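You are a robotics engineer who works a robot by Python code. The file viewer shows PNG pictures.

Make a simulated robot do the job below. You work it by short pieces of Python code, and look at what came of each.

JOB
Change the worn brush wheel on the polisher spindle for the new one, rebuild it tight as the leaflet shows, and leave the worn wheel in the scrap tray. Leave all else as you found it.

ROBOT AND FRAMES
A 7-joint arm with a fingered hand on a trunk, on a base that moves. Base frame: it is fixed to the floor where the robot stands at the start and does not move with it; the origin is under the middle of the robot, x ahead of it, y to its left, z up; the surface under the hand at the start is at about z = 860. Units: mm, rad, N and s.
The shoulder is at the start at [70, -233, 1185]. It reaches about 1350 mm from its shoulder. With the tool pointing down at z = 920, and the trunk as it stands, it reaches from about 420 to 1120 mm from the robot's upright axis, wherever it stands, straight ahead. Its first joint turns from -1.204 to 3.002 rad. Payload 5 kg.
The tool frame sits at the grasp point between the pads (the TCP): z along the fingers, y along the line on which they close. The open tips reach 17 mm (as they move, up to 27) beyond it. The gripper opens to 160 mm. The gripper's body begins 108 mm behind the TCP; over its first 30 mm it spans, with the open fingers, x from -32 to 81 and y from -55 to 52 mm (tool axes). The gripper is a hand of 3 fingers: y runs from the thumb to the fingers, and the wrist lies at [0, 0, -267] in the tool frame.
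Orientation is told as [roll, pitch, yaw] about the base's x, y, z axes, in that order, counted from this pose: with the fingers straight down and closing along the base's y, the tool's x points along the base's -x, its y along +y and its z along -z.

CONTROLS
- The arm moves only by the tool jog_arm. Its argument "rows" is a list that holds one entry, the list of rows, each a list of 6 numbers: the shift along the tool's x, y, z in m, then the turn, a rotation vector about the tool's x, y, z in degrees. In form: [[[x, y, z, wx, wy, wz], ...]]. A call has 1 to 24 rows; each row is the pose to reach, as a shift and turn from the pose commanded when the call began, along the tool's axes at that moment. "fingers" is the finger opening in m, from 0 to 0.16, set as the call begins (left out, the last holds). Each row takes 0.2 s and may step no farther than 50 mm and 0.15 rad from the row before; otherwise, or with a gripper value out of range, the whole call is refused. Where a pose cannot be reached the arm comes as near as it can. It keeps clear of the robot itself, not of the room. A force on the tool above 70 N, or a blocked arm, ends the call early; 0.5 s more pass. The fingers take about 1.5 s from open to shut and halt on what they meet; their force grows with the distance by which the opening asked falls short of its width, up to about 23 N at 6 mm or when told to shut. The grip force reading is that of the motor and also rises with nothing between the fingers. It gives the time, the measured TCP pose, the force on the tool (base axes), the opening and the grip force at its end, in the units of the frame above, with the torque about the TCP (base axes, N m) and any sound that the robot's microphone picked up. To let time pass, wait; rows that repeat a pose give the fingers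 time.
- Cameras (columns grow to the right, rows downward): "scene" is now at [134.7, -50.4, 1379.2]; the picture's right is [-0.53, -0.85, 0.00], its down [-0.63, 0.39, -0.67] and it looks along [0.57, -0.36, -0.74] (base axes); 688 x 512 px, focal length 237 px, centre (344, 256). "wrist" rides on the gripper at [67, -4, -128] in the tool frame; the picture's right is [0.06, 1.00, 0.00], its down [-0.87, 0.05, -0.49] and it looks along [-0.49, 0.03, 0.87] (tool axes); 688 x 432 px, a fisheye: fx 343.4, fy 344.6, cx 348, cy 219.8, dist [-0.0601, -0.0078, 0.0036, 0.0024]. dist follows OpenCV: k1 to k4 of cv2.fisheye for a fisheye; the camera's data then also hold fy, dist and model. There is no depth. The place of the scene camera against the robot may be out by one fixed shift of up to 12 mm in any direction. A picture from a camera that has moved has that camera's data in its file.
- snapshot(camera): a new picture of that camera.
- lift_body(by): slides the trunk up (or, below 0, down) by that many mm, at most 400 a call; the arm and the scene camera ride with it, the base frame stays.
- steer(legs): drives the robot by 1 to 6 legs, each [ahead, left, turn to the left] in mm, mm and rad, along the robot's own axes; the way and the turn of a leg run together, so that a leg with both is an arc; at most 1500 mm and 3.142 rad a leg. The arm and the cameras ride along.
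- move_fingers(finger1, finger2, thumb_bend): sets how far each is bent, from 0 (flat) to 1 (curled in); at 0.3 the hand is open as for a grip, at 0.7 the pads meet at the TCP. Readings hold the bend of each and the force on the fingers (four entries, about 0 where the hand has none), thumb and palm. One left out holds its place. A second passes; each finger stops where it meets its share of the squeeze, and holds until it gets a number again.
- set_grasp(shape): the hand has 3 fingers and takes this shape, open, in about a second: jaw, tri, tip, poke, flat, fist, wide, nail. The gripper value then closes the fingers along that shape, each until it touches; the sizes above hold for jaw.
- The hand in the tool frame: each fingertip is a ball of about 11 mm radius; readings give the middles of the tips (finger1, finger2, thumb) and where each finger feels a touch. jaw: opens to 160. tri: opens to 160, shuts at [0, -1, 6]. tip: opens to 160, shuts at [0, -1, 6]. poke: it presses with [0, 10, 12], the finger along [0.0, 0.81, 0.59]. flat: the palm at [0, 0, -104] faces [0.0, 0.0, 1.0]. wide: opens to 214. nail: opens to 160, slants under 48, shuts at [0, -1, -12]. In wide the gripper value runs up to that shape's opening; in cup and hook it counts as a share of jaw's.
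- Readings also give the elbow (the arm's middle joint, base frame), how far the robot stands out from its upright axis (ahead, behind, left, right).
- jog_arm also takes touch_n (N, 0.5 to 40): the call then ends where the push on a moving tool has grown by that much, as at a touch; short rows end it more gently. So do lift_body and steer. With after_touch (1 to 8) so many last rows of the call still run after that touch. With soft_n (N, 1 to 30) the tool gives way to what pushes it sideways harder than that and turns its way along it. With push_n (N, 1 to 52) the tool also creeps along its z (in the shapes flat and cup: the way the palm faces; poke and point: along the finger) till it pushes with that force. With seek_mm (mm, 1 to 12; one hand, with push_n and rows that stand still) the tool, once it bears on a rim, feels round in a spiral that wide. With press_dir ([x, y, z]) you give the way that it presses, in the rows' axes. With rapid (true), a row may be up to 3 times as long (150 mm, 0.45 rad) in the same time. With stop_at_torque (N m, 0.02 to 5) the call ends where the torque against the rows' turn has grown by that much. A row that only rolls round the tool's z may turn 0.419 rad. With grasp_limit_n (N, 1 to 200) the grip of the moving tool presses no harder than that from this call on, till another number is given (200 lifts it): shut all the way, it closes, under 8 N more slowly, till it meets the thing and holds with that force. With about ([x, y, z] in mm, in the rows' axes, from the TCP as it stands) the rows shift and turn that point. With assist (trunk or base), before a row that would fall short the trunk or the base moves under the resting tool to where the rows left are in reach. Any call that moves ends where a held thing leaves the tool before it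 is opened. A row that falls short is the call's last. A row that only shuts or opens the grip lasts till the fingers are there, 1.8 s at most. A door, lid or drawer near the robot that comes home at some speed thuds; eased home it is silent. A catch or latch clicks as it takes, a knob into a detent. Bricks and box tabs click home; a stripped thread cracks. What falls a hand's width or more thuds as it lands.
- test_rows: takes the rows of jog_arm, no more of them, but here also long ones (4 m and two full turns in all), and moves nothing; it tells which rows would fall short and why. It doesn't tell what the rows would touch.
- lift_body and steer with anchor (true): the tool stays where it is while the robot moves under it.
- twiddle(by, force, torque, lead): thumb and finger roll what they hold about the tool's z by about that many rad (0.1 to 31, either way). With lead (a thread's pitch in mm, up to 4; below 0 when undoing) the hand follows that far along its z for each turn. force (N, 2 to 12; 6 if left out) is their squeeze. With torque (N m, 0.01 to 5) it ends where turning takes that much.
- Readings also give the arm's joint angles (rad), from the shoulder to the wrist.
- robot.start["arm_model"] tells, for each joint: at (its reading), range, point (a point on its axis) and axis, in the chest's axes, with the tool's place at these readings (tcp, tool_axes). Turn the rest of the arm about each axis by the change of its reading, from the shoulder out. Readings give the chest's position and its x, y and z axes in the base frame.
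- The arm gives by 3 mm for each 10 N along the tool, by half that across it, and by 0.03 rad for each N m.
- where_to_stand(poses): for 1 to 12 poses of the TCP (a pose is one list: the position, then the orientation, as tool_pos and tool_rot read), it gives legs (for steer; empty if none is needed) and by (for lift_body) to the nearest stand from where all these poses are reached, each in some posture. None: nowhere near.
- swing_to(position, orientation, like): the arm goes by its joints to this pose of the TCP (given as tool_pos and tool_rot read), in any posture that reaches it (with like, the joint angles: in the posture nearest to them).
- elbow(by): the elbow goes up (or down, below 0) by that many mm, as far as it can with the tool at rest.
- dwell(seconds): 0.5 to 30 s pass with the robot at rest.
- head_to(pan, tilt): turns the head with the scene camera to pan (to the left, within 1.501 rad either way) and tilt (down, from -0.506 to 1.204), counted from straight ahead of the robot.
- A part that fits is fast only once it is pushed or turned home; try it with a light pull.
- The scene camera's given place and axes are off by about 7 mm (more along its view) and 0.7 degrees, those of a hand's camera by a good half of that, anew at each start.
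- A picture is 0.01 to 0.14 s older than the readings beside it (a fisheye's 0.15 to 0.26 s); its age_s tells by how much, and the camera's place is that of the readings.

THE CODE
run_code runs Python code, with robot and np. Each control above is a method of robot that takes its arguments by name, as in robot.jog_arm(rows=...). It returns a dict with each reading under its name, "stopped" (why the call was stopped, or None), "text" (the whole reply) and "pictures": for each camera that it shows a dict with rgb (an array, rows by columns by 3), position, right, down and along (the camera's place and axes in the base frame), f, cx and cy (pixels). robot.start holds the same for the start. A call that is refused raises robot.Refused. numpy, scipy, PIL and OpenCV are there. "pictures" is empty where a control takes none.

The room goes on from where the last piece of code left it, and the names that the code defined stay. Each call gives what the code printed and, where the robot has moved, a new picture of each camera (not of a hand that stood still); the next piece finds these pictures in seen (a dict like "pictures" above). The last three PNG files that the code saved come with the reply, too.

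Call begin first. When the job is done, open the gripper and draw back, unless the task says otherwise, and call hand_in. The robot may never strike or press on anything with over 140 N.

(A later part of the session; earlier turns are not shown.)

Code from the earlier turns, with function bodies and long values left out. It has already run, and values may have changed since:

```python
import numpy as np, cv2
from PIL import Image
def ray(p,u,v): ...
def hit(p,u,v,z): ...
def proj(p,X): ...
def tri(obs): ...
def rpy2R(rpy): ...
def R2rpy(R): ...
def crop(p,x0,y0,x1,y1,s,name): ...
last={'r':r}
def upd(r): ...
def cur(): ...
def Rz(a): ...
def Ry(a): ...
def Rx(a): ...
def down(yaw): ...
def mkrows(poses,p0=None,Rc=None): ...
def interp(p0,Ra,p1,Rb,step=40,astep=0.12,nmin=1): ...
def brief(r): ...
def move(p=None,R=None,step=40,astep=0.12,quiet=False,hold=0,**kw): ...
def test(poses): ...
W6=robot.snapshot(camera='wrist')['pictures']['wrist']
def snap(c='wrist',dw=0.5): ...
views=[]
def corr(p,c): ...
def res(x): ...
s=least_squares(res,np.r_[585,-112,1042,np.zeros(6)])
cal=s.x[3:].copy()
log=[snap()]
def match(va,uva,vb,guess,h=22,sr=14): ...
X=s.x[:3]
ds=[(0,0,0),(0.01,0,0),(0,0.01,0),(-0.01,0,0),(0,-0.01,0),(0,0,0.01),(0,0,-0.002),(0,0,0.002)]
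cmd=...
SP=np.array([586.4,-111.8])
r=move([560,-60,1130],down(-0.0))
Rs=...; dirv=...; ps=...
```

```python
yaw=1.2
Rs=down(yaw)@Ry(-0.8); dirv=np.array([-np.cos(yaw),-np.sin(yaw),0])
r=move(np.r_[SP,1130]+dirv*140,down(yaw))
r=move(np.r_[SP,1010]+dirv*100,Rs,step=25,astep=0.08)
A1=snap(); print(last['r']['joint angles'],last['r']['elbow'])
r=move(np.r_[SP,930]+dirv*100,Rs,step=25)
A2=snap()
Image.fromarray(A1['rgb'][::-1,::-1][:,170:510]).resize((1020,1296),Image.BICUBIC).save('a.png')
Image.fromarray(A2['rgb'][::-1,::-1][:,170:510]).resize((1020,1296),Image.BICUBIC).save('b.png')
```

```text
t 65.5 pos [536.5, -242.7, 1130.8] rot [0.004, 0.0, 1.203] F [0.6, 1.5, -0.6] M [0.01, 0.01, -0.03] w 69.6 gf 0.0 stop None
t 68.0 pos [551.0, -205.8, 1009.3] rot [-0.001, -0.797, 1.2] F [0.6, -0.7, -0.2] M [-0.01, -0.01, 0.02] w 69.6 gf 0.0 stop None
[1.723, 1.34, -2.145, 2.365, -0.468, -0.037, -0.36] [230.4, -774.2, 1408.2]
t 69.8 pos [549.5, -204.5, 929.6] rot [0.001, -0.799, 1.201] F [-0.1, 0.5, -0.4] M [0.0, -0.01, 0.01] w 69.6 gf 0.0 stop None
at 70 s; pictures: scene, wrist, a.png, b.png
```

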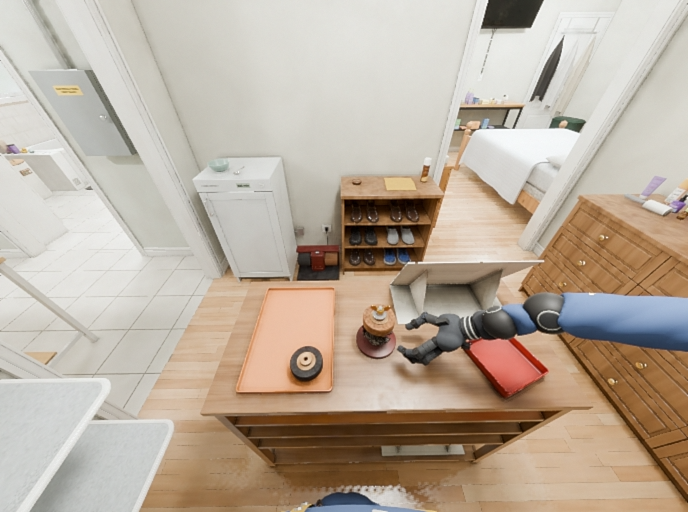

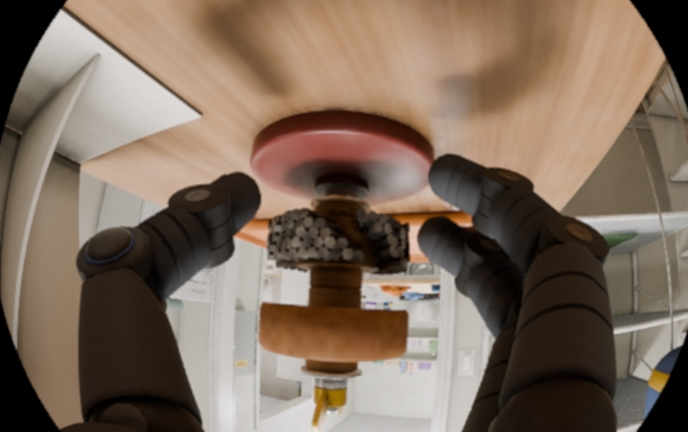

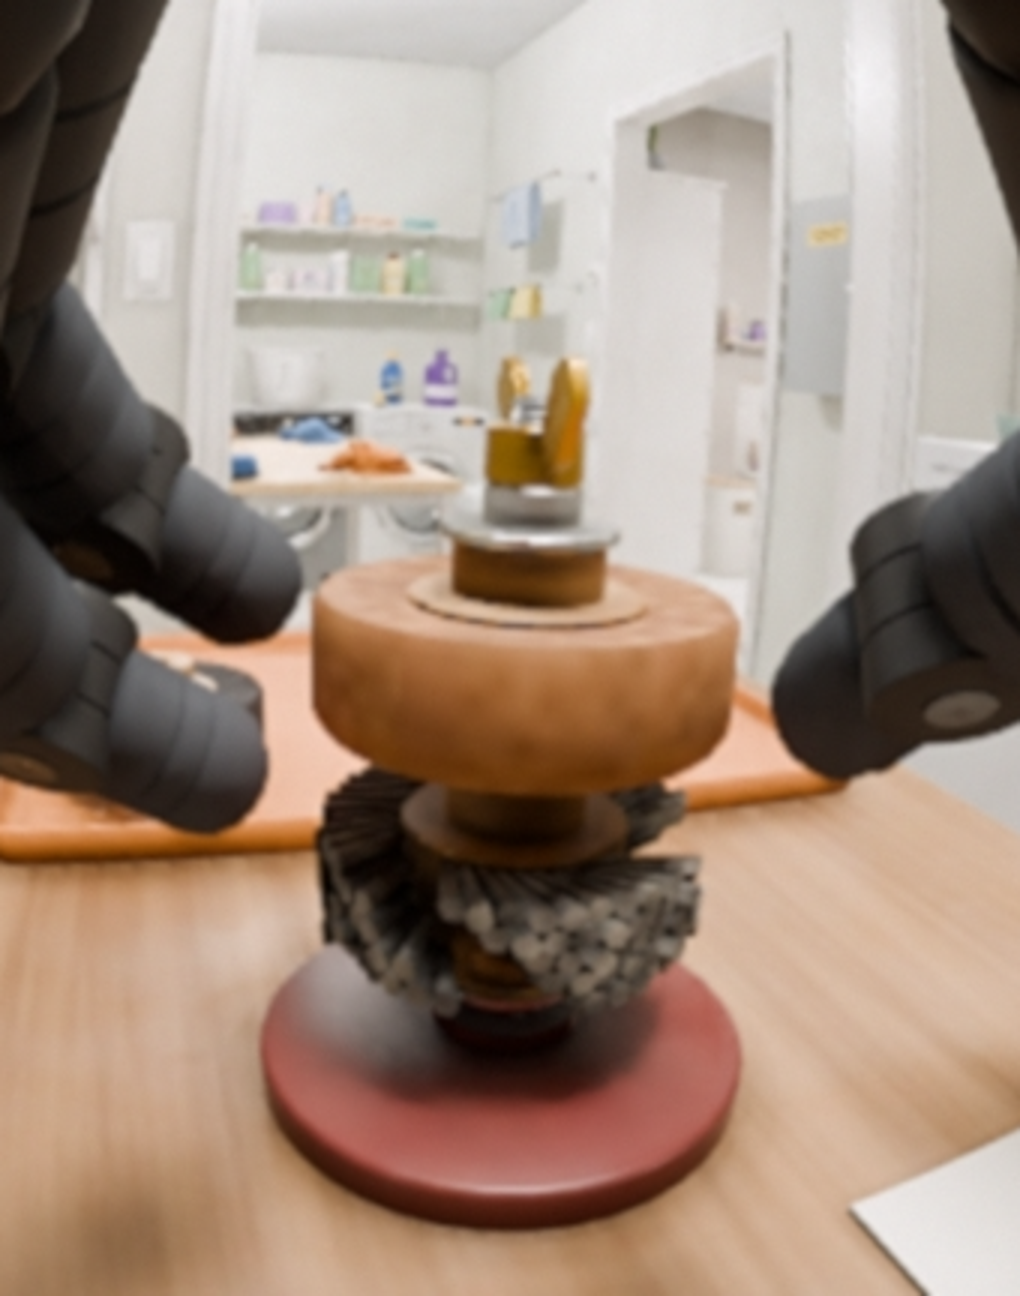

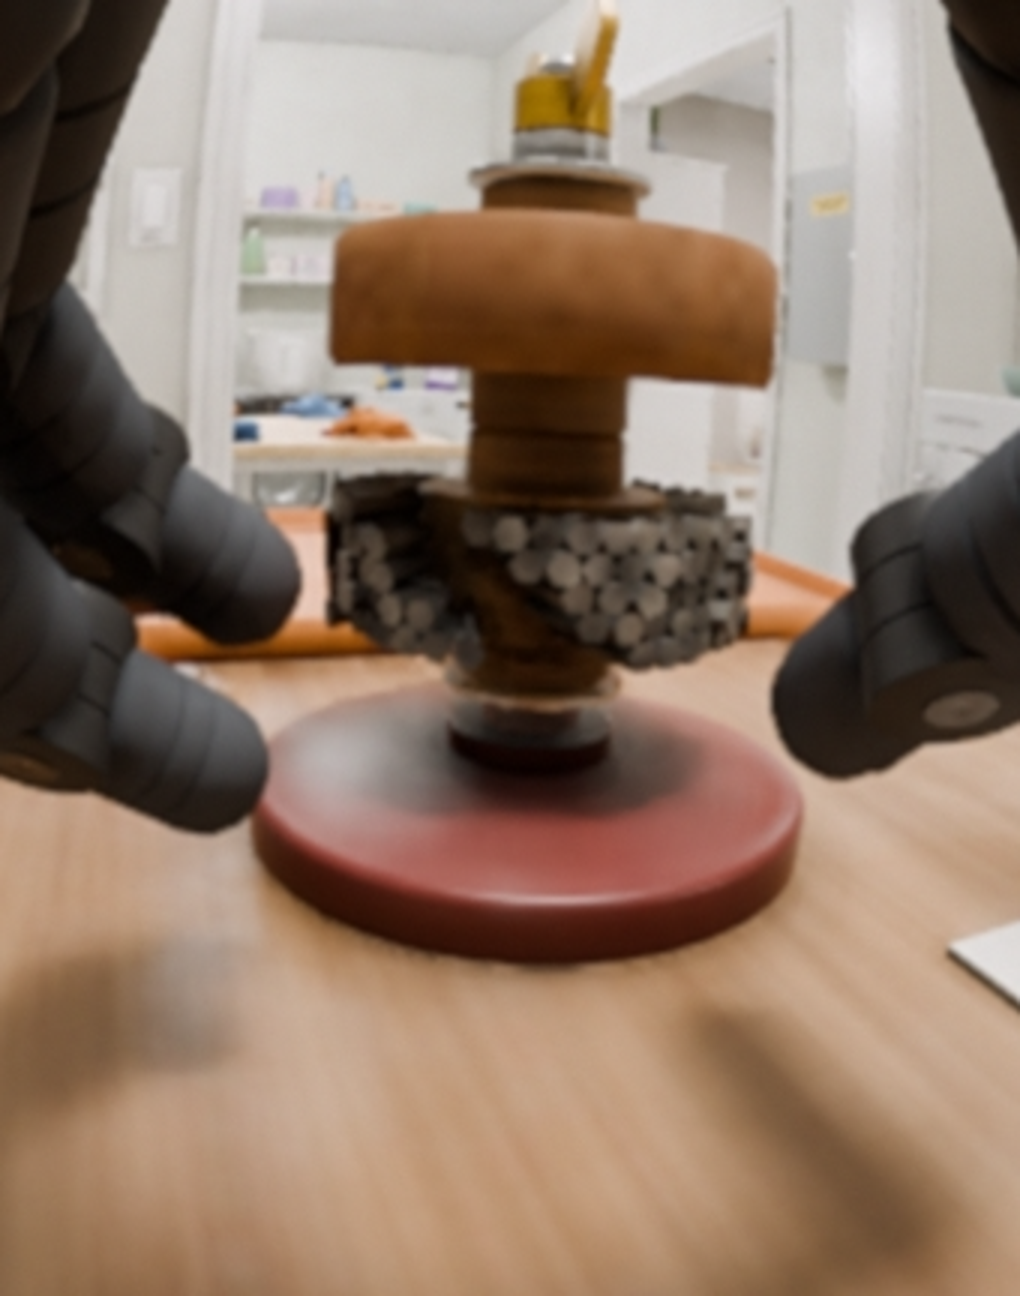

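```python
def rect(p,origin,eu,ev,ur,vr,s=6,grid=10,c=None,name=None,lab=True):
    q=corr(p,cal if c is None else c)
    us=np.arange(ur[0],ur[1],1/s); vs=np.arange(vr[1],vr[0],-1/s)
    U,V=np.meshgrid(us,vs)
    X=np.array(origin,float)+U.reshape(-1,1)*np.array(eu)+V.reshape(-1,1)*np.array(ev)
    uv=proj(q,X).astype(np.float32)
    im=cv2.remap(np.ascontiguousarray(p['rgb']),uv[:,0].reshape(U.shape),uv[:,1].reshape(U.shape),cv2.INTER_CUBIC)
    if grid:
        ov=im.copy()
        for u in range(int(np.ceil(ur[0]/grid))*grid,int(ur[1]),grid):
            x=int((u-ur[0])*s); cv2.line(ov,(x,0),(x,im.shape[0]),(0,255,255),1)
            if lab: cv2.putText(im,str(u),(x+2,14),0,0.42,(0,0,255),1); cv2.putText(ov,str(u),(x+2,14),0,0.42,(0,0,255),1)
        for v in range(int(np.ceil(vr[0]/grid))*grid,int(vr[1]),grid):
            y=int((vr[1]-v)*s); cv2.line(ov,(0,y),(im.shape[1],y),(0,255,255),1)
            if lab: cv2.putText(im,str(v),(2,y-2),0,0.42,(0,0,255),1); cv2.putText(ov,str(v),(2,y-2),0,0.42,(0,0,255),1)
        im=cv2.addWeighted(im,0.7,ov,0.3,0)
    if name: Image.fromarray(im).save(name)
    return im
def side(p,ctr,ur,vr,**k):
    d=np.array(ctr[:2])-corr(p,cal)['position'][:2]; d/=np.linalg.norm(d)
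    return rect(p,[ctr[0],ctr[1],0],[d[1],-d[0],0],[0,0,1],ur,vr,**k)
print(A1['position'],A2['position'])
side(A1,SP,(-50,50),(960,1070),s=10,name='a.png')
side(A2,SP,(-70,70),(850,1060),s=6,name='b.png')
```

```text
[ 505.6 -337.  1050.6] [ 505.1 -334.4  970.7]
at 70 s; pictures: a.png, b.png
```

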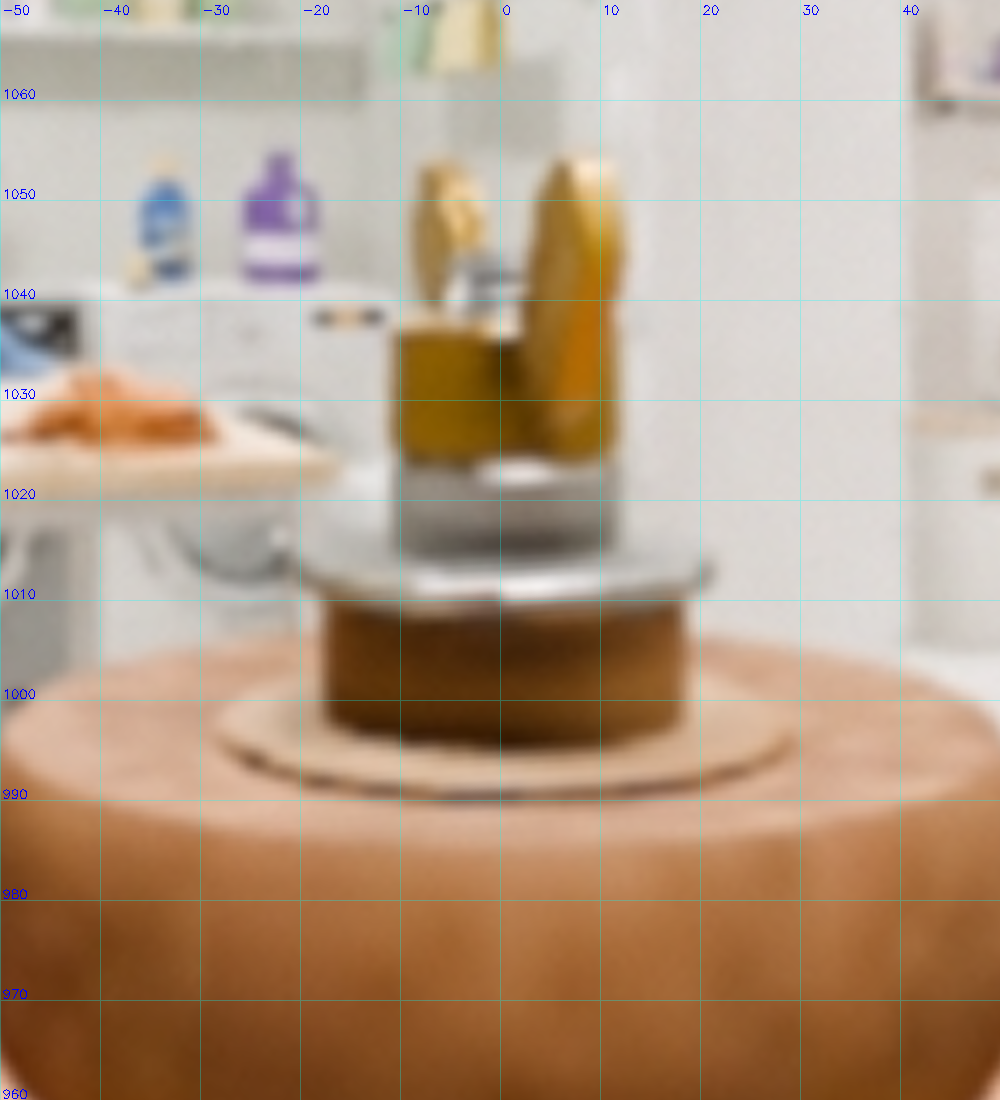

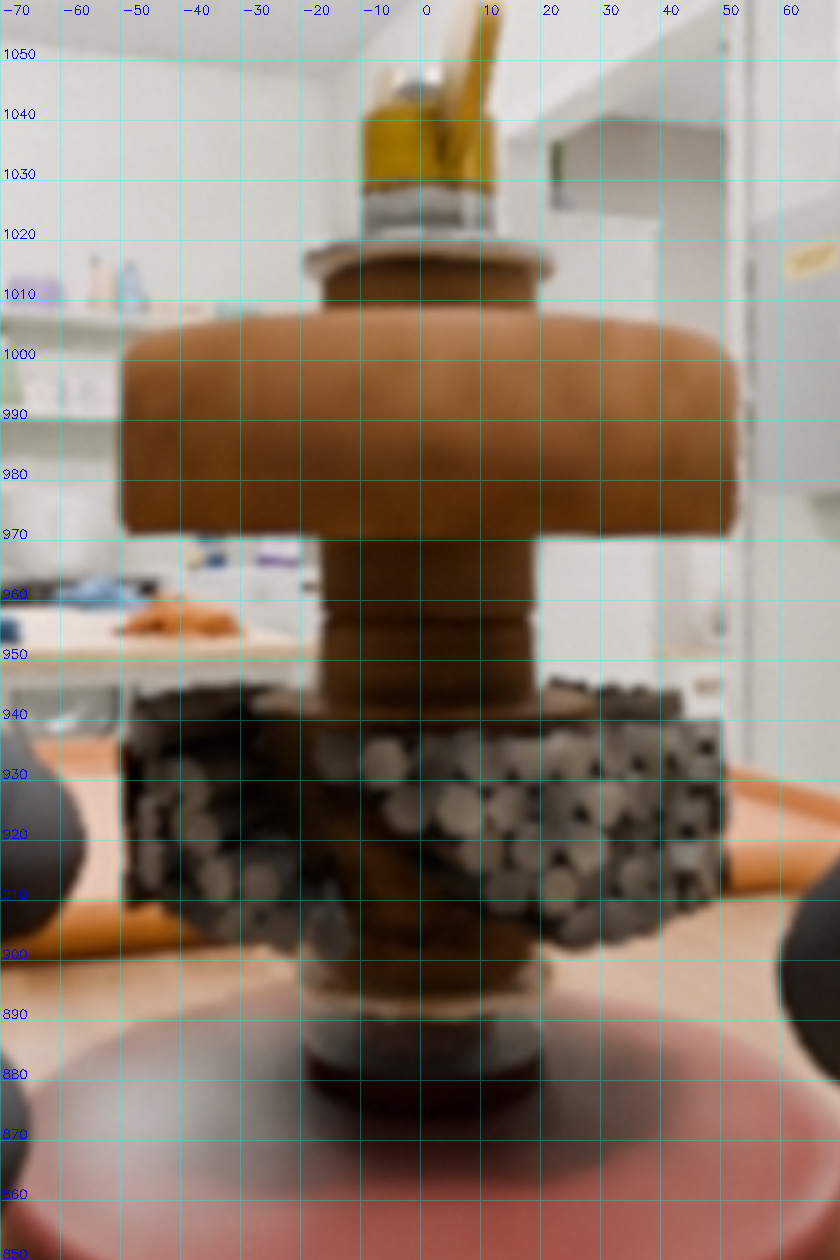

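```python
r=move(np.r_[SP,1030]+dirv*130,Rs,step=30)
r=move(np.r_[SP,1130]+dirv*120,down(1.2),step=25,astep=0.08)
r=move(np.r_[SP,1100],down(1.6))
print(r['joint angles'],r['fingertips'])
T1=snap()
def top(p,ctr,z,h=50,**k):
    return rect(p,[ctr[0],ctr[1],z],[0,-1,0],[1,0,0],(-h,h),(-h,h),**k)
Image.fromarray(np.hstack([top(T1,SP,1052,40,s=8),top(views[1],SP,1052,40,s=8)])).save('a.png')
crop(W6,385,110,435,200,12,'b.png')
```

```text
t 71.5 pos [539.2, -233.1, 1030.1] rot [-0.001, -0.797, 1.201] F [-0.7, -0.5, -0.1] M [-0.01, 0.03, -0.03] w 69.6 gf 0.1 stop None
t 74.6 pos [542.2, -223.9, 1130.3] rot [-0.007, -0.006, 1.198] F [-0.7, 0.0, -0.3] M [0.01, -0.04, -0.02] w 69.6 gf 0.1 stop None
t 76.0 pos [587.2, -113.0, 1097.3] rot [0.007, -0.003, 1.595] F [-1.0, 1.4, 0.0] M [0.04, 0.03, -0.01] w 69.6 gf 0.2 stop None
[2.011, 0.579, -1.99, 2.239, -1.215, 0.187, 0.019] [[13.6, 45.6, 5.6], [-15.4, 45.0, 6.3], [0.1, -46.1, 5.1]]
at 76 s; pictures: scene, wrist, a.png, b.png
```

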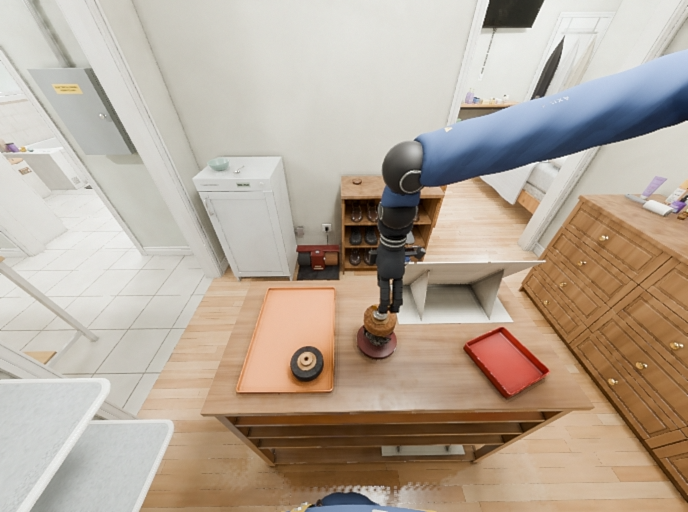

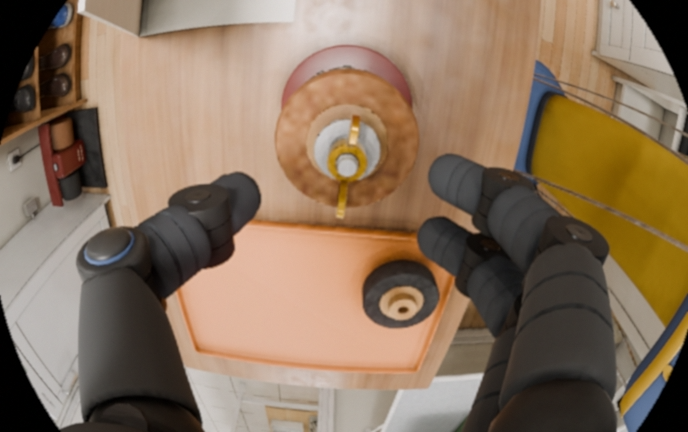

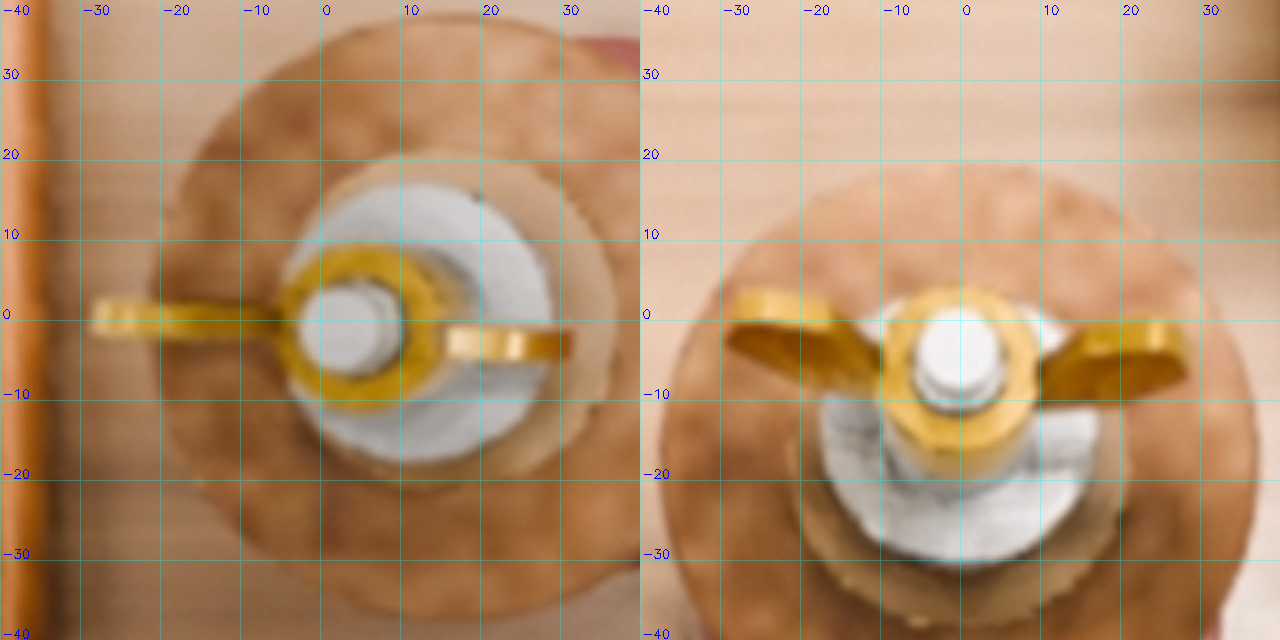

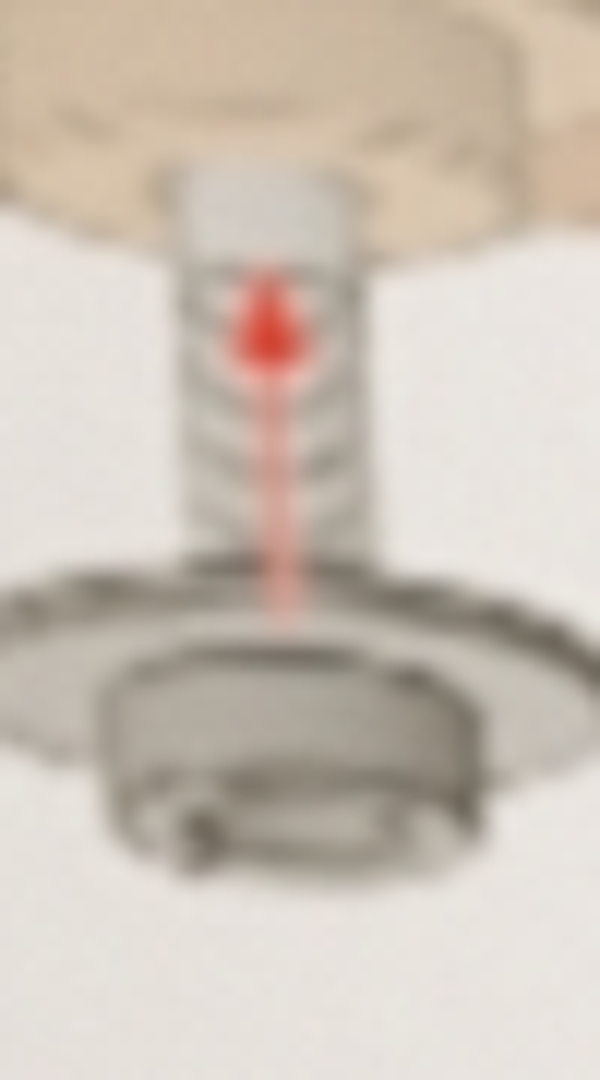

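```python
MC=np.array([67.0,-4.4,-127.0])
def toolpos(v):
    # blend the tool reading with the one implied by the camera
    return 0.5*(v['tp']+v['position']-v['tR']@MC)
r=move(np.r_[SP,1075],down(1.505),fingers=0.045,hold=3)
r=move(np.r_[SP,1038],down(1.505),step=10,touch_n=5)
G=snap(); print(G['r']['text'])
crop(G,230,90,470,330,4,'a.png')
print(proj(corr(G,cal),np.r_[SP,1042]))
```

```text
t 78.3 pos [586.1, -115.2, 1075.4] rot [-0.005, -0.003, 1.51] F [0.2, 0.5, -0.4] M [-0.02, 0.01, 0.02] w 44.3 gf 0.1 stop None
t 80.3 pos [586.1, -111.9, 1040.9] rot [0.005, 0.005, 1.507] F [0.2, -0.3, -0.8] M [-0.02, 0.01, 0.01] w 44.3 gf 0.1 stop None
t: 80.8
tool_pos: [586.2, -112.2, 1040.6]
tool_rot: [0.005, 0.005, 1.507]
force: [0.3, 0.3, 0.9]
mean force: [0.26, 0.07, 0.44]
moment: [0.02, 0.02, 0.02]
grip_width: 44.3
grip_force: 0.1
shape: jaw
bend: [0.59, 0.59, 0.59]
finger forces: [0.0, 0.0, 0.1, 0.0, 0.0, 0.0]
fingertips: [[15.0, 32.1, 6.3], [-14.6, 31.8, 6.3], [0.1, -34.0, 5.1]]
joint angles: [1.92, 0.553, -2.026, 2.222, -1.19, 0.079, 0.106]
elbow: [541.4, -499.7, 1562.9]
trunk travel left (down, up): [-795.0, 145.0]
robot x, y, heading: [-2.8, 1.7, 0.0]
stands out: [671.0, 280.0, 280.0, 597.0]
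chest position: [6.2, -4.0, 1407.8]
chest axes: [[1.0, 0.0, -0.0044], [0.0, 1.0, 0.0034], [0.0044, -0.0034, 1.0]]
head pan, tilt: [-0.002, 0.7]
[[343.727 207.08 ]]
at 81 s; pictures: scene, wrist, a.png
```

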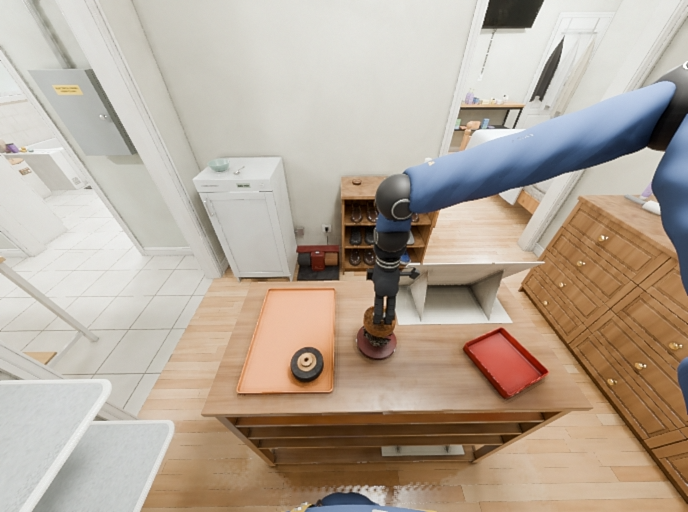

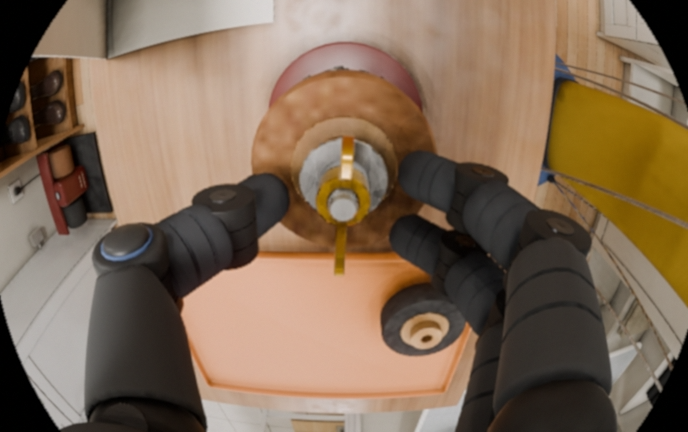

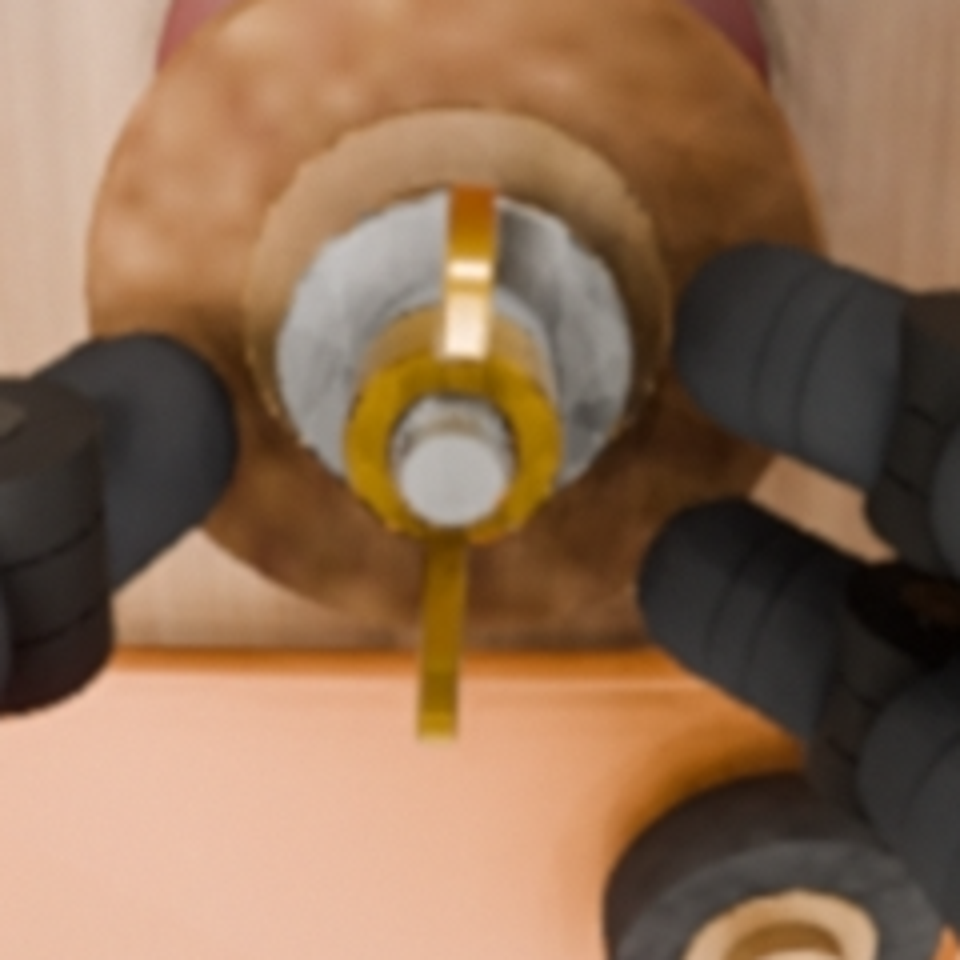

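```python
def overlay(v,box,s,pts=[],circles=[],name='a.png',tips=True):
    x0,y0,x1,y1=box
    im=cv2.resize(v['rgb'][y0:y1,x0:x1],None,fx=s,fy=s,interpolation=cv2.INTER_CUBIC); q=corr(v,cal)
    f=lambda uv:(np.array(uv)-[x0,y0]+0.5)*s-0.5
    if tips:
        tp=v['position']-v['tR']@MC
        for t in v['r']['fingertips']:
            X=tp+v['tR']@np.array(t); d=np.linalg.norm(X-q['position'])
            c=f(proj(q,X)[0]); cv2.circle(im,tuple(int(a) for a in c),int(343*11/d*s),(0,255,0),1); cv2.circle(im,tuple(int(a) for a in c),2,(0,255,0),-1)
    for X in pts:
        c=f(proj(q,X)[0]); cv2.drawMarker(im,tuple(int(a) for a in c),(255,0,0),cv2.MARKER_CROSS,12,1)
    for X,rad in circles:
        a=np.linspace(0,2*np.pi,90); P=np.array(X)+rad*np.stack([np.cos(a),np.sin(a),0*a],1)
        cv2.polylines(im,[np.round(f(proj(q,P))).astype(np.int32)],True,(0,255,255),1)
    if name: Image.fromarray(im).save(name)
    return im
overlay(G,(230,90,470,330),4,pts=[np.r_[SP,1042]],circles=[(np.r_[SP,1036.5],11),(np.r_[SP,1014],21)])
```

```text
at 81 s; pictures: a.png
```

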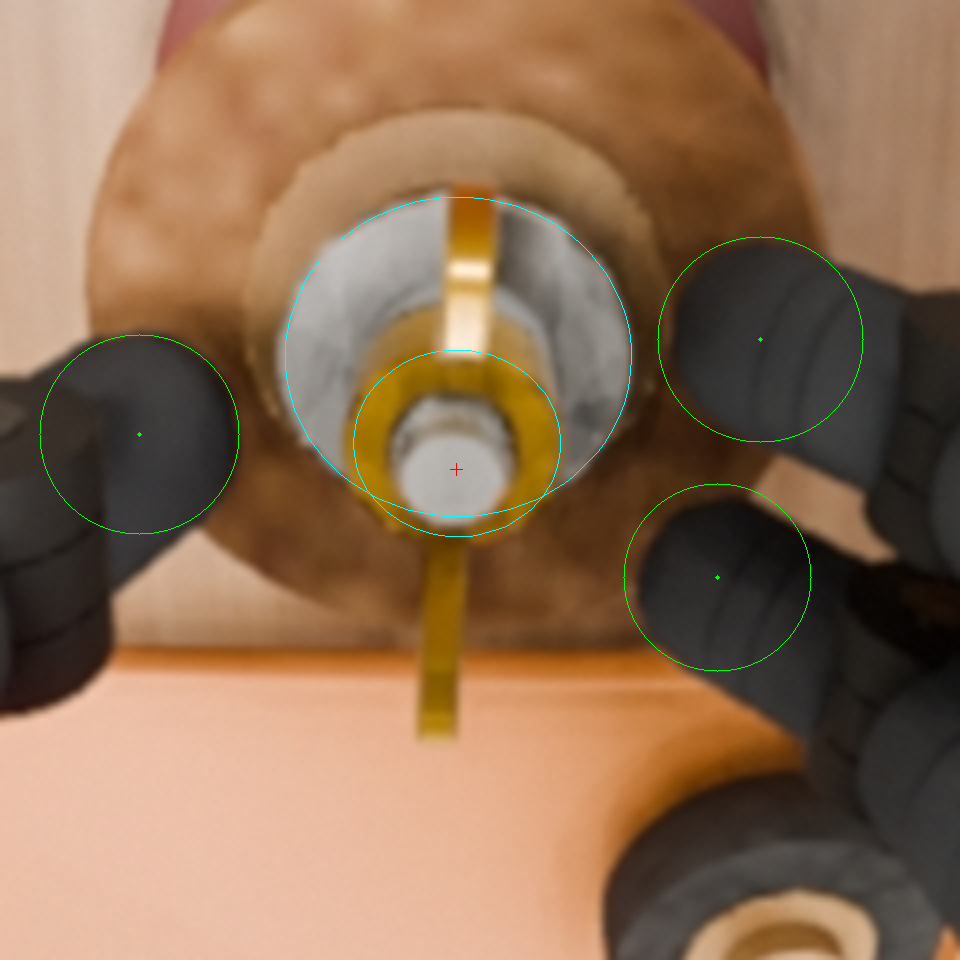

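```python
def rel(dp=(0,0,0),n=1,hold=0,quiet=False,**kw):
    p0,Rc=cur(); dp=np.array(dp,float)
    rows=[list(map(float,Rc.T@dp/1000*i/n))+[0,0,0] for i in range(1,n+1)]
    rows+=[rows[-1]]*hold
    r=upd(robot.jog_arm(rows=[rows],**kw))
    if not quiet: brief(r)
    return r
def grip(w,lim=None,hold=3,quiet=False):
    kw={} if lim is None else dict(grasp_limit_n=lim)
    r=upd(robot.jog_arm(rows=[[[0]*6]*hold],fingers=w/1000,**kw))
    if not quiet: brief(r); print('   ',r['finger forces'],r['fingertips'],r.get('mean force'))
    return r
rel((0,0,-2.5))
r=grip(0,12)
G1=snap(); print(G1['r']['text'])
overlay(G1,(230,90,470,330),4,pts=[np.r_[SP,1042]],circles=[(np.r_[SP,1036.5],11)])
```

```text
t 81.3 pos [586.1, -110.3, 1037.3] rot [0.005, 0.005, 1.507] F [0.1, -0.9, 0.1] M [-0.01, 0.01, 0.0] w 44.3 gf 0.0 stop None
t 83.4 pos [586.1, -110.3, 1037.2] rot [0.005, 0.005, 1.509] F [-1.0, 0.0, 0.0] M [0.02, 0.02, 0.04] w 13.8 gf 8.6 stop None
    [2.3, 2.9, 0.0, 0.1, 4.6, 0.0] [[14.6, 16.0, 6.3], [-15.1, 11.4, 6.3], [0.0, -20.6, 3.8]] [-0.11, 0.09, 0.06]
t: 83.9
tool_pos: [586.1, -110.3, 1037.3]
tool_rot: [0.005, 0.005, 1.509]
force: [-1.0, 0.1, -0.1]
mean force: [-0.25, 0.28, -0.01]
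moment: [-0.01, 0.01, 0.06]
grip_width: 11.9
grip_force: 12.1
shape: jaw
bend: [0.68, 0.7, 0.65]
finger forces: [4.1, 5.0, 0.0, 0.1, 9.4, 0.0]
fingertips: [[15.4, 15.1, 5.8], [-15.0, 11.1, 6.1], [-0.5, -19.7, 4.1]]
touch: [[9.4, 9.4, 5.7], [-12.7, 4.2, 6.3], [2.1, -11.9, 5.0]]
joint angles: [1.915, 0.55, -2.028, 2.22, -1.19, 0.075, 0.105]
elbow: [543.5, -500.6, 1559.5]
trunk travel left (down, up): [-795.0, 145.0]
robot x, y, heading: [-2.8, 1.7, 0.0]
stands out: [662.0, 280.0, 280.0, 596.0]
chest position: [6.2, -4.0, 1407.8]
chest axes: [[1.0, 0.0, -0.0044], [0.0, 1.0, 0.0033], [0.0044, -0.0033, 1.0]]
head pan, tilt: [-0.002, 0.7]
at 84 s; pictures: scene, wrist, a.png
```

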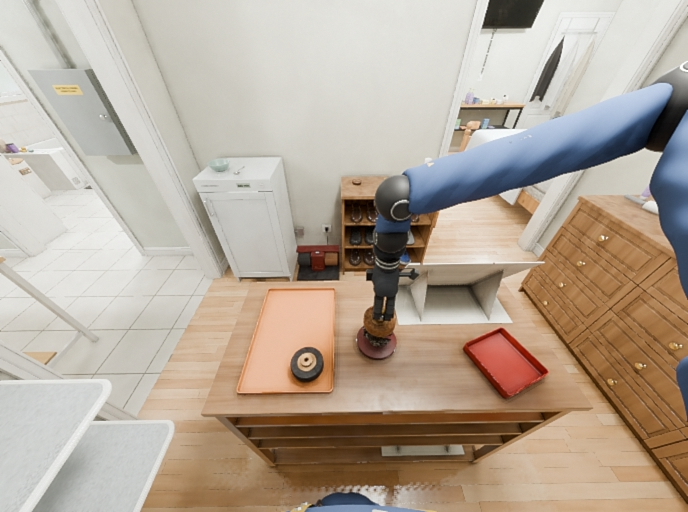

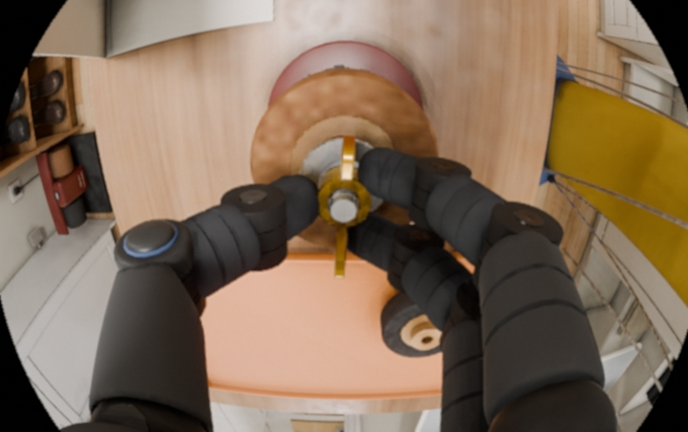

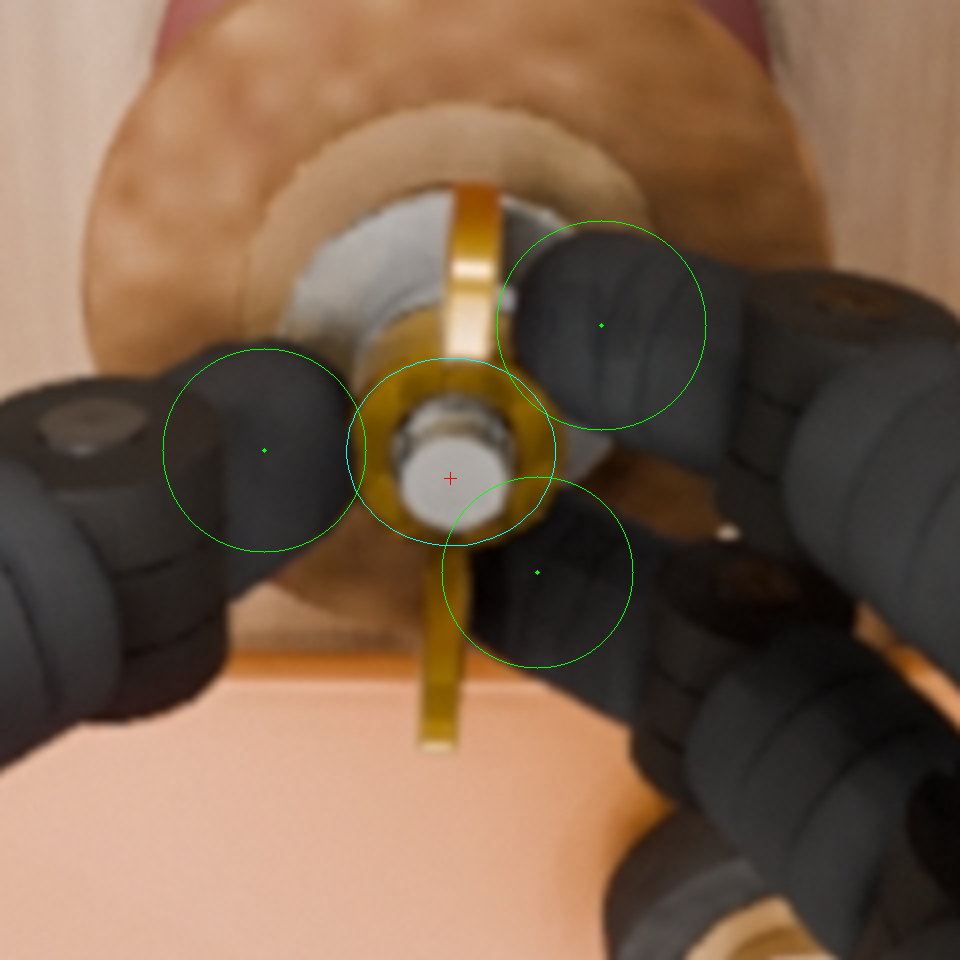

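```python
def turn(a,dz=0,n=None,per=0.1,quiet=False,about=None,hold=0,**kw):
    # a: anticlockwise seen from above (tool pointing down); dz: up in mm
    n=n or int(max(1,np.ceil(abs(a)/per)))
    rows=[[0,0,-dz/1000*i/n,0,0,-float(np.degrees(a))*i/n] for i in range(1,n+1)]
    rows+=[rows[-1]]*hold
    if about is not None: kw['about']=list(map(float,about))
    r=upd(robot.jog_arm(rows=[rows],**kw))
    if not quiet: brief(r); print('   ',r['finger forces'],r['fingertips'],[l for l in r['text'].split('\n') if 'sound' in l or 'heard' in l])
    return r
r=grip(0,200)
for i in range(6):
    r=turn(0.06,n=2,stop_at_torque=0.8)
    if r['stopped']: break
G2=snap(); print(G2['r']['text'])
overlay(G2,(230,30,470,330),4,pts=[np.r_[SP,1042]],circles=[(np.r_[SP,1036.5],11),(np.r_[SP,873],70)])
```

```text
t 84.7 pos [586.3, -110.3, 1037.0] rot [0.005, 0.005, 1.514] F [1.0, 1.3, 0.1] M [0.0, 0.07, 0.18] w 12.0 gf 22.3 stop None
    [9.5, 10.0, 0.0, 0.0, 19.9, 0.1] [[15.4, 15.1, 5.8], [-15.0, 11.1, 6.1], [0.2, -19.2, 4.0]] [0.14, 0.45, 0.1]
t 85.5 pos [586.2, -110.1, 1036.9] rot [0.005, 0.006, 1.563] F [0.9, -2.4, -0.4] M [-0.03, 0.01, 0.06] w 11.8 gf 23.3 stop None
    [9.9, 9.7, 0.1, 0.0, 18.9, 0.0] [[15.4, 15.1, 5.8], [-15.1, 10.5, 5.9], [0.2, -19.2, 4.0]] []
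t 86.3 pos [586.2, -110.2, 1037.0] rot [0.008, 0.003, 1.624] F [-0.2, 0.2, -0.1] M [0.0, 0.0, -0.02] w 11.8 gf 15.9 stop None
    [8.4, 8.0, 0.0, 0.0, 14.8, 0.0] [[15.4, 15.1, 5.8], [-15.1, 9.4, 6.1], [0.2, -19.2, 4.0]] []
t 87.2 pos [585.7, -109.6, 1038.2] rot [0.005, 0.002, 1.683] F [-0.5, -1.2, 0.8] M [-0.07, 0.06, -0.04] w 11.3 gf 23.2 stop None
    [12.3, 9.7, 0.0, 0.0, 19.2, 0.0] [[15.0, 16.7, 6.8], [-14.6, 8.2, 6.5], [-0.1, -18.3, 4.2]] []
t 88.0 pos [585.7, -109.4, 1038.4] rot [0.006, 0.002, 1.741] F [-0.8, -0.3, 0.3] M [-0.06, 0.09, -0.12] w 10.6 gf 23.3 stop None
    [12.1, 10.9, 0.0, 0.0, 19.3, 0.0] [[15.0, 16.7, 6.8], [-14.6, 8.2, 6.5], [-0.1, -18.3, 4.2]] []
t 88.9 pos [585.6, -109.4, 1038.5] rot [0.002, 0.002, 1.797] F [-2.0, 0.7, 1.0] M [-0.05, 0.09, -0.21] w 10.5 gf 22.8 stop None
    [12.7, 11.9, 0.0, 0.0, 19.1, 0.0] [[15.0, 16.7, 6.8], [-15.0, 7.2, 6.6], [-0.1, -18.3, 4.2]] []
t 89.5 pos [586.3, -109.2, 1037.3] rot [0.007, 0.002, 1.86] F [2.1, 1.4, -1.9] M [-0.06, 0.02, -0.16] w 10.5 gf 23.2 stop None
    [13.0, 9.8, 0.0, 0.0, 19.5, 0.0] [[15.5, 15.9, 7.3], [-14.7, 7.1, 5.2], [-0.8, -18.0, 4.2]] []
t: 90.0
tool_pos: [586.2, -109.2, 1037.3]
tool_rot: [0.007, 0.002, 1.86]
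force: [2.1, 2.1, -1.8]
mean force: [1.49, 1.93, -2.17]
moment: [-0.03, 0.02, -0.14]
grip_width: 10.6
grip_force: 23.3
shape: jaw
bend: [0.67, 0.71, 0.66]
finger forces: [12.9, 9.5, 0.0, 0.0, 19.7, 0.0]
fingertips: [[15.5, 15.9, 7.3], [-14.7, 7.1, 5.2], [-0.8, -18.0, 4.2]]
touch: [[10.8, 10.0, 6.8], [-7.8, 3.8, 4.3], [1.8, -10.0, 4.5]]
joint angles: [1.936, 0.546, -2.042, 2.224, -1.173, 0.086, -0.241]
elbow: [539.3, -498.4, 1565.3]
trunk travel left (down, up): [-795.0, 145.0]
robot x, y, heading: [-2.8, 1.7, 0.0]
stands out: [661.0, 280.0, 280.0, 594.0]
chest position: [7.7, -4.8, 1403.1]
chest axes: [[1.0, 0.0001, -0.0049], [0.0, 1.0, 0.0032], [0.0049, -0.0032, 1.0]]
head pan, tilt: [-0.002, 0.7]
at 90 s; pictures: scene, wrist, a.png
```

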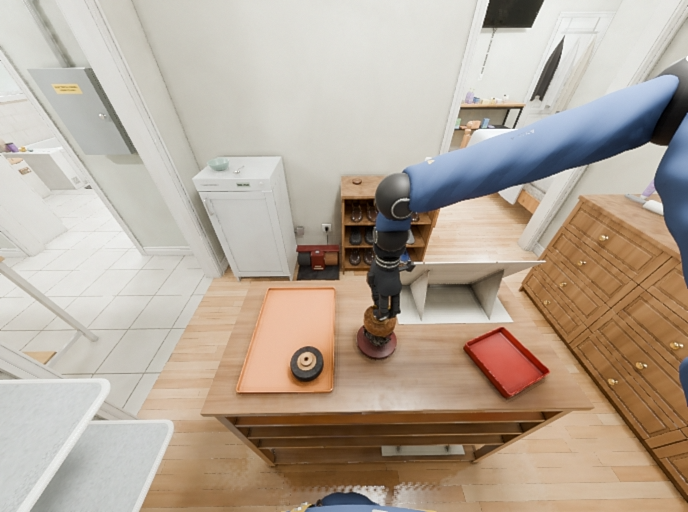

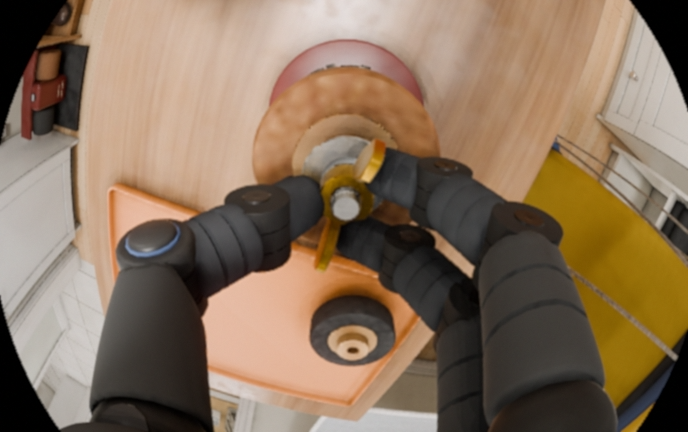

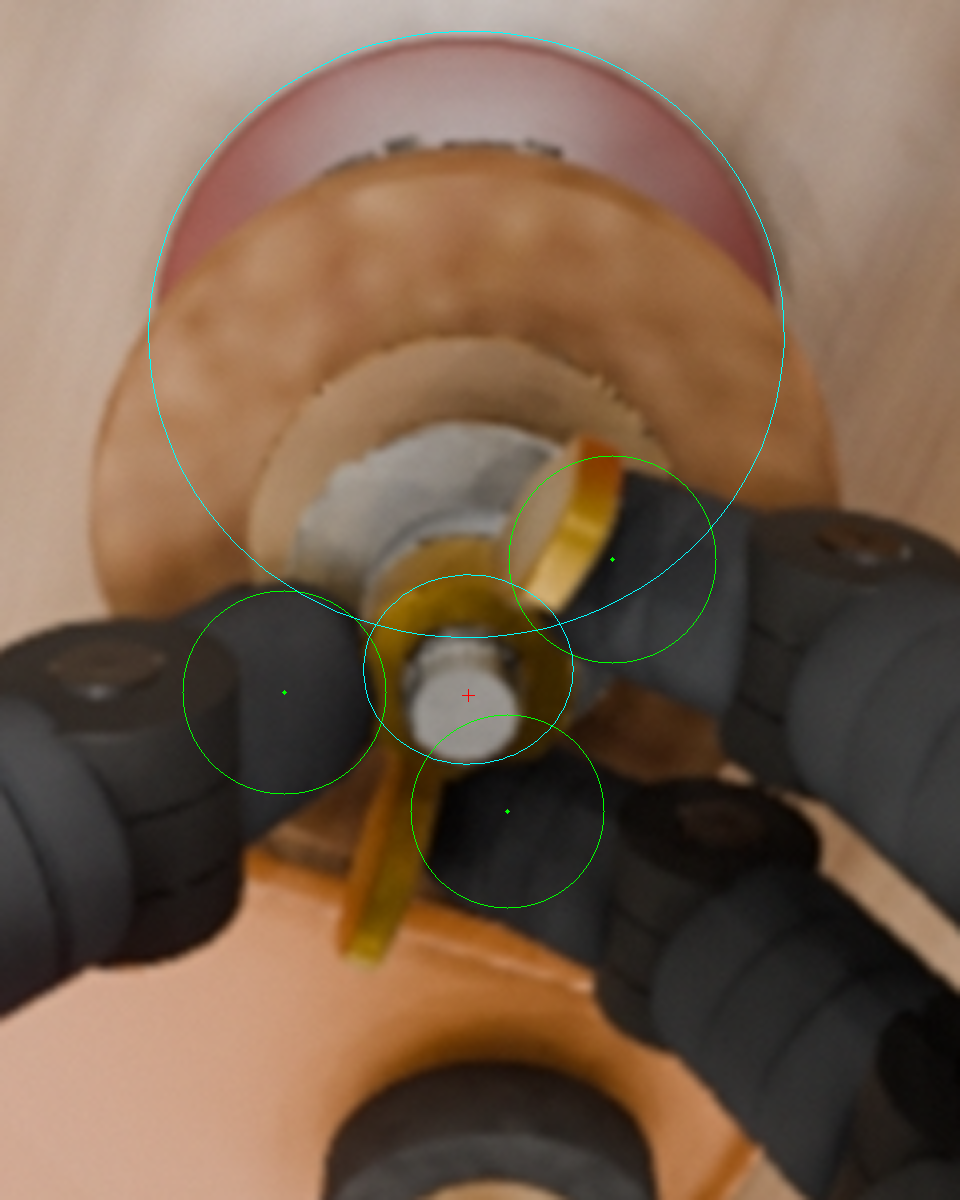

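```python
for i in range(6):
    r=turn(0.06,n=2,stop_at_torque=0.8)
    if r['stopped']: break
G3=snap(); print(G3['r']['text'])
overlay(G3,(230,30,470,330),4,pts=[np.r_[SP,1042]],circles=[(np.r_[SP,1036.5],11),(np.r_[SP,873],70)])
```

```text
t 90.8 pos [586.0, -108.8, 1037.1] rot [0.002, 0.003, 1.917] F [-0.6, 1.0, 0.3] M [-0.06, 0.08, -0.18] w 10.6 gf 23.2 stop None
    [15.4, 7.5, 0.0, 0.0, 18.0, 0.0] [[14.6, 16.8, 7.6], [-14.8, 5.9, 5.2], [0.6, -18.1, 3.5]] []
t 91.6 pos [584.5, -107.6, 1037.9] rot [0.009, -0.001, 1.982] F [-2.6, 3.3, -0.6] M [0.0, 0.07, -0.12] w 10.6 gf 22.9 stop None
    [16.0, 5.0, 0.0, 0.1, 17.8, 0.0] [[14.6, 16.8, 7.6], [-14.5, 4.4, 3.5], [0.6, -18.1, 3.5]] []
t 92.3 pos [583.7, -107.9, 1038.3] rot [0.006, -0.002, 2.033] F [-2.5, 5.7, 0.3] M [0.02, 0.02, -0.27] w 9.9 gf 23.3 stop None
    [17.3, 3.2, 0.1, 0.0, 18.3, 0.1] [[16.2, 17.7, 6.1], [-15.1, 3.5, 4.5], [0.6, -18.1, 3.5]] []
t 93.0 pos [583.6, -108.7, 1036.9] rot [0.007, 0.001, 2.096] F [-5.3, 2.9, -1.0] M [0.04, 0.08, -0.32] w 9.9 gf 23.2 stop None
    [19.6, 2.6, 0.1, 0.0, 16.7, 0.0] [[15.2, 18.0, 7.6], [-15.4, 3.7, 3.4], [-0.1, -17.5, 4.7]] []
t 93.7 pos [583.6, -109.2, 1036.8] rot [0.011, 0.0, 2.148] F [-7.5, 3.6, 0.1] M [-0.02, 0.11, -0.4] w 10.4 gf 23.0 stop None
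    [21.3, 1.9, 0.0, 0.0, 16.6, 0.1] [[15.6, 19.0, 7.6], [-15.4, 3.7, 3.4], [-0.4, -15.6, 2.4]] []
t 94.5 pos [583.1, -109.2, 1037.1] rot [0.011, 0.003, 2.21] F [-6.0, 3.6, 1.1] M [0.05, 0.05, -0.39] w 10.1 gf 23.1 stop None
    [20.9, 1.7, 0.0, 0.0, 16.4, 0.0] [[15.6, 19.0, 7.6], [-14.6, 3.5, 4.2], [-0.4, -15.6, 2.4]] []
t: 95.0
tool_pos: [583.1, -109.2, 1037.1]
tool_rot: [0.011, 0.003, 2.21]
force: [-5.6, 2.7, 0.3]
mean force: [-5.99, 2.67, -0.03]
moment: [0.02, 0.05, -0.38]
grip_width: 10.1
grip_force: 23.3
shape: jaw
bend: [0.66, 0.72, 0.67]
finger forces: [21.2, 1.8, 0.0, 0.0, 16.7, 0.0]
fingertips: [[15.6, 19.0, 7.6], [-14.6, 3.5, 4.2], [-0.4, -15.6, 2.4]]
touch: [[16.9, 13.2, 7.2], [-5.4, 1.9, 5.5], [1.4, -7.8, 2.8]]
joint angles: [1.944, 0.538, -2.059, 2.225, -1.159, 0.086, -0.585]
elbow: [541.0, -491.6, 1571.7]
trunk travel left (down, up): [-795.0, 145.0]
robot x, y, heading: [-2.8, 1.7, 0.0]
stands out: [651.0, 280.0, 280.0, 590.0]
chest position: [5.9, -4.8, 1405.2]
chest axes: [[1.0, 0.0, -0.0039], [0.0, 1.0, 0.0031], [0.0039, -0.0031, 1.0]]
head pan, tilt: [-0.002, 0.7]
at 95 s; pictures: scene, wrist, a.png
```

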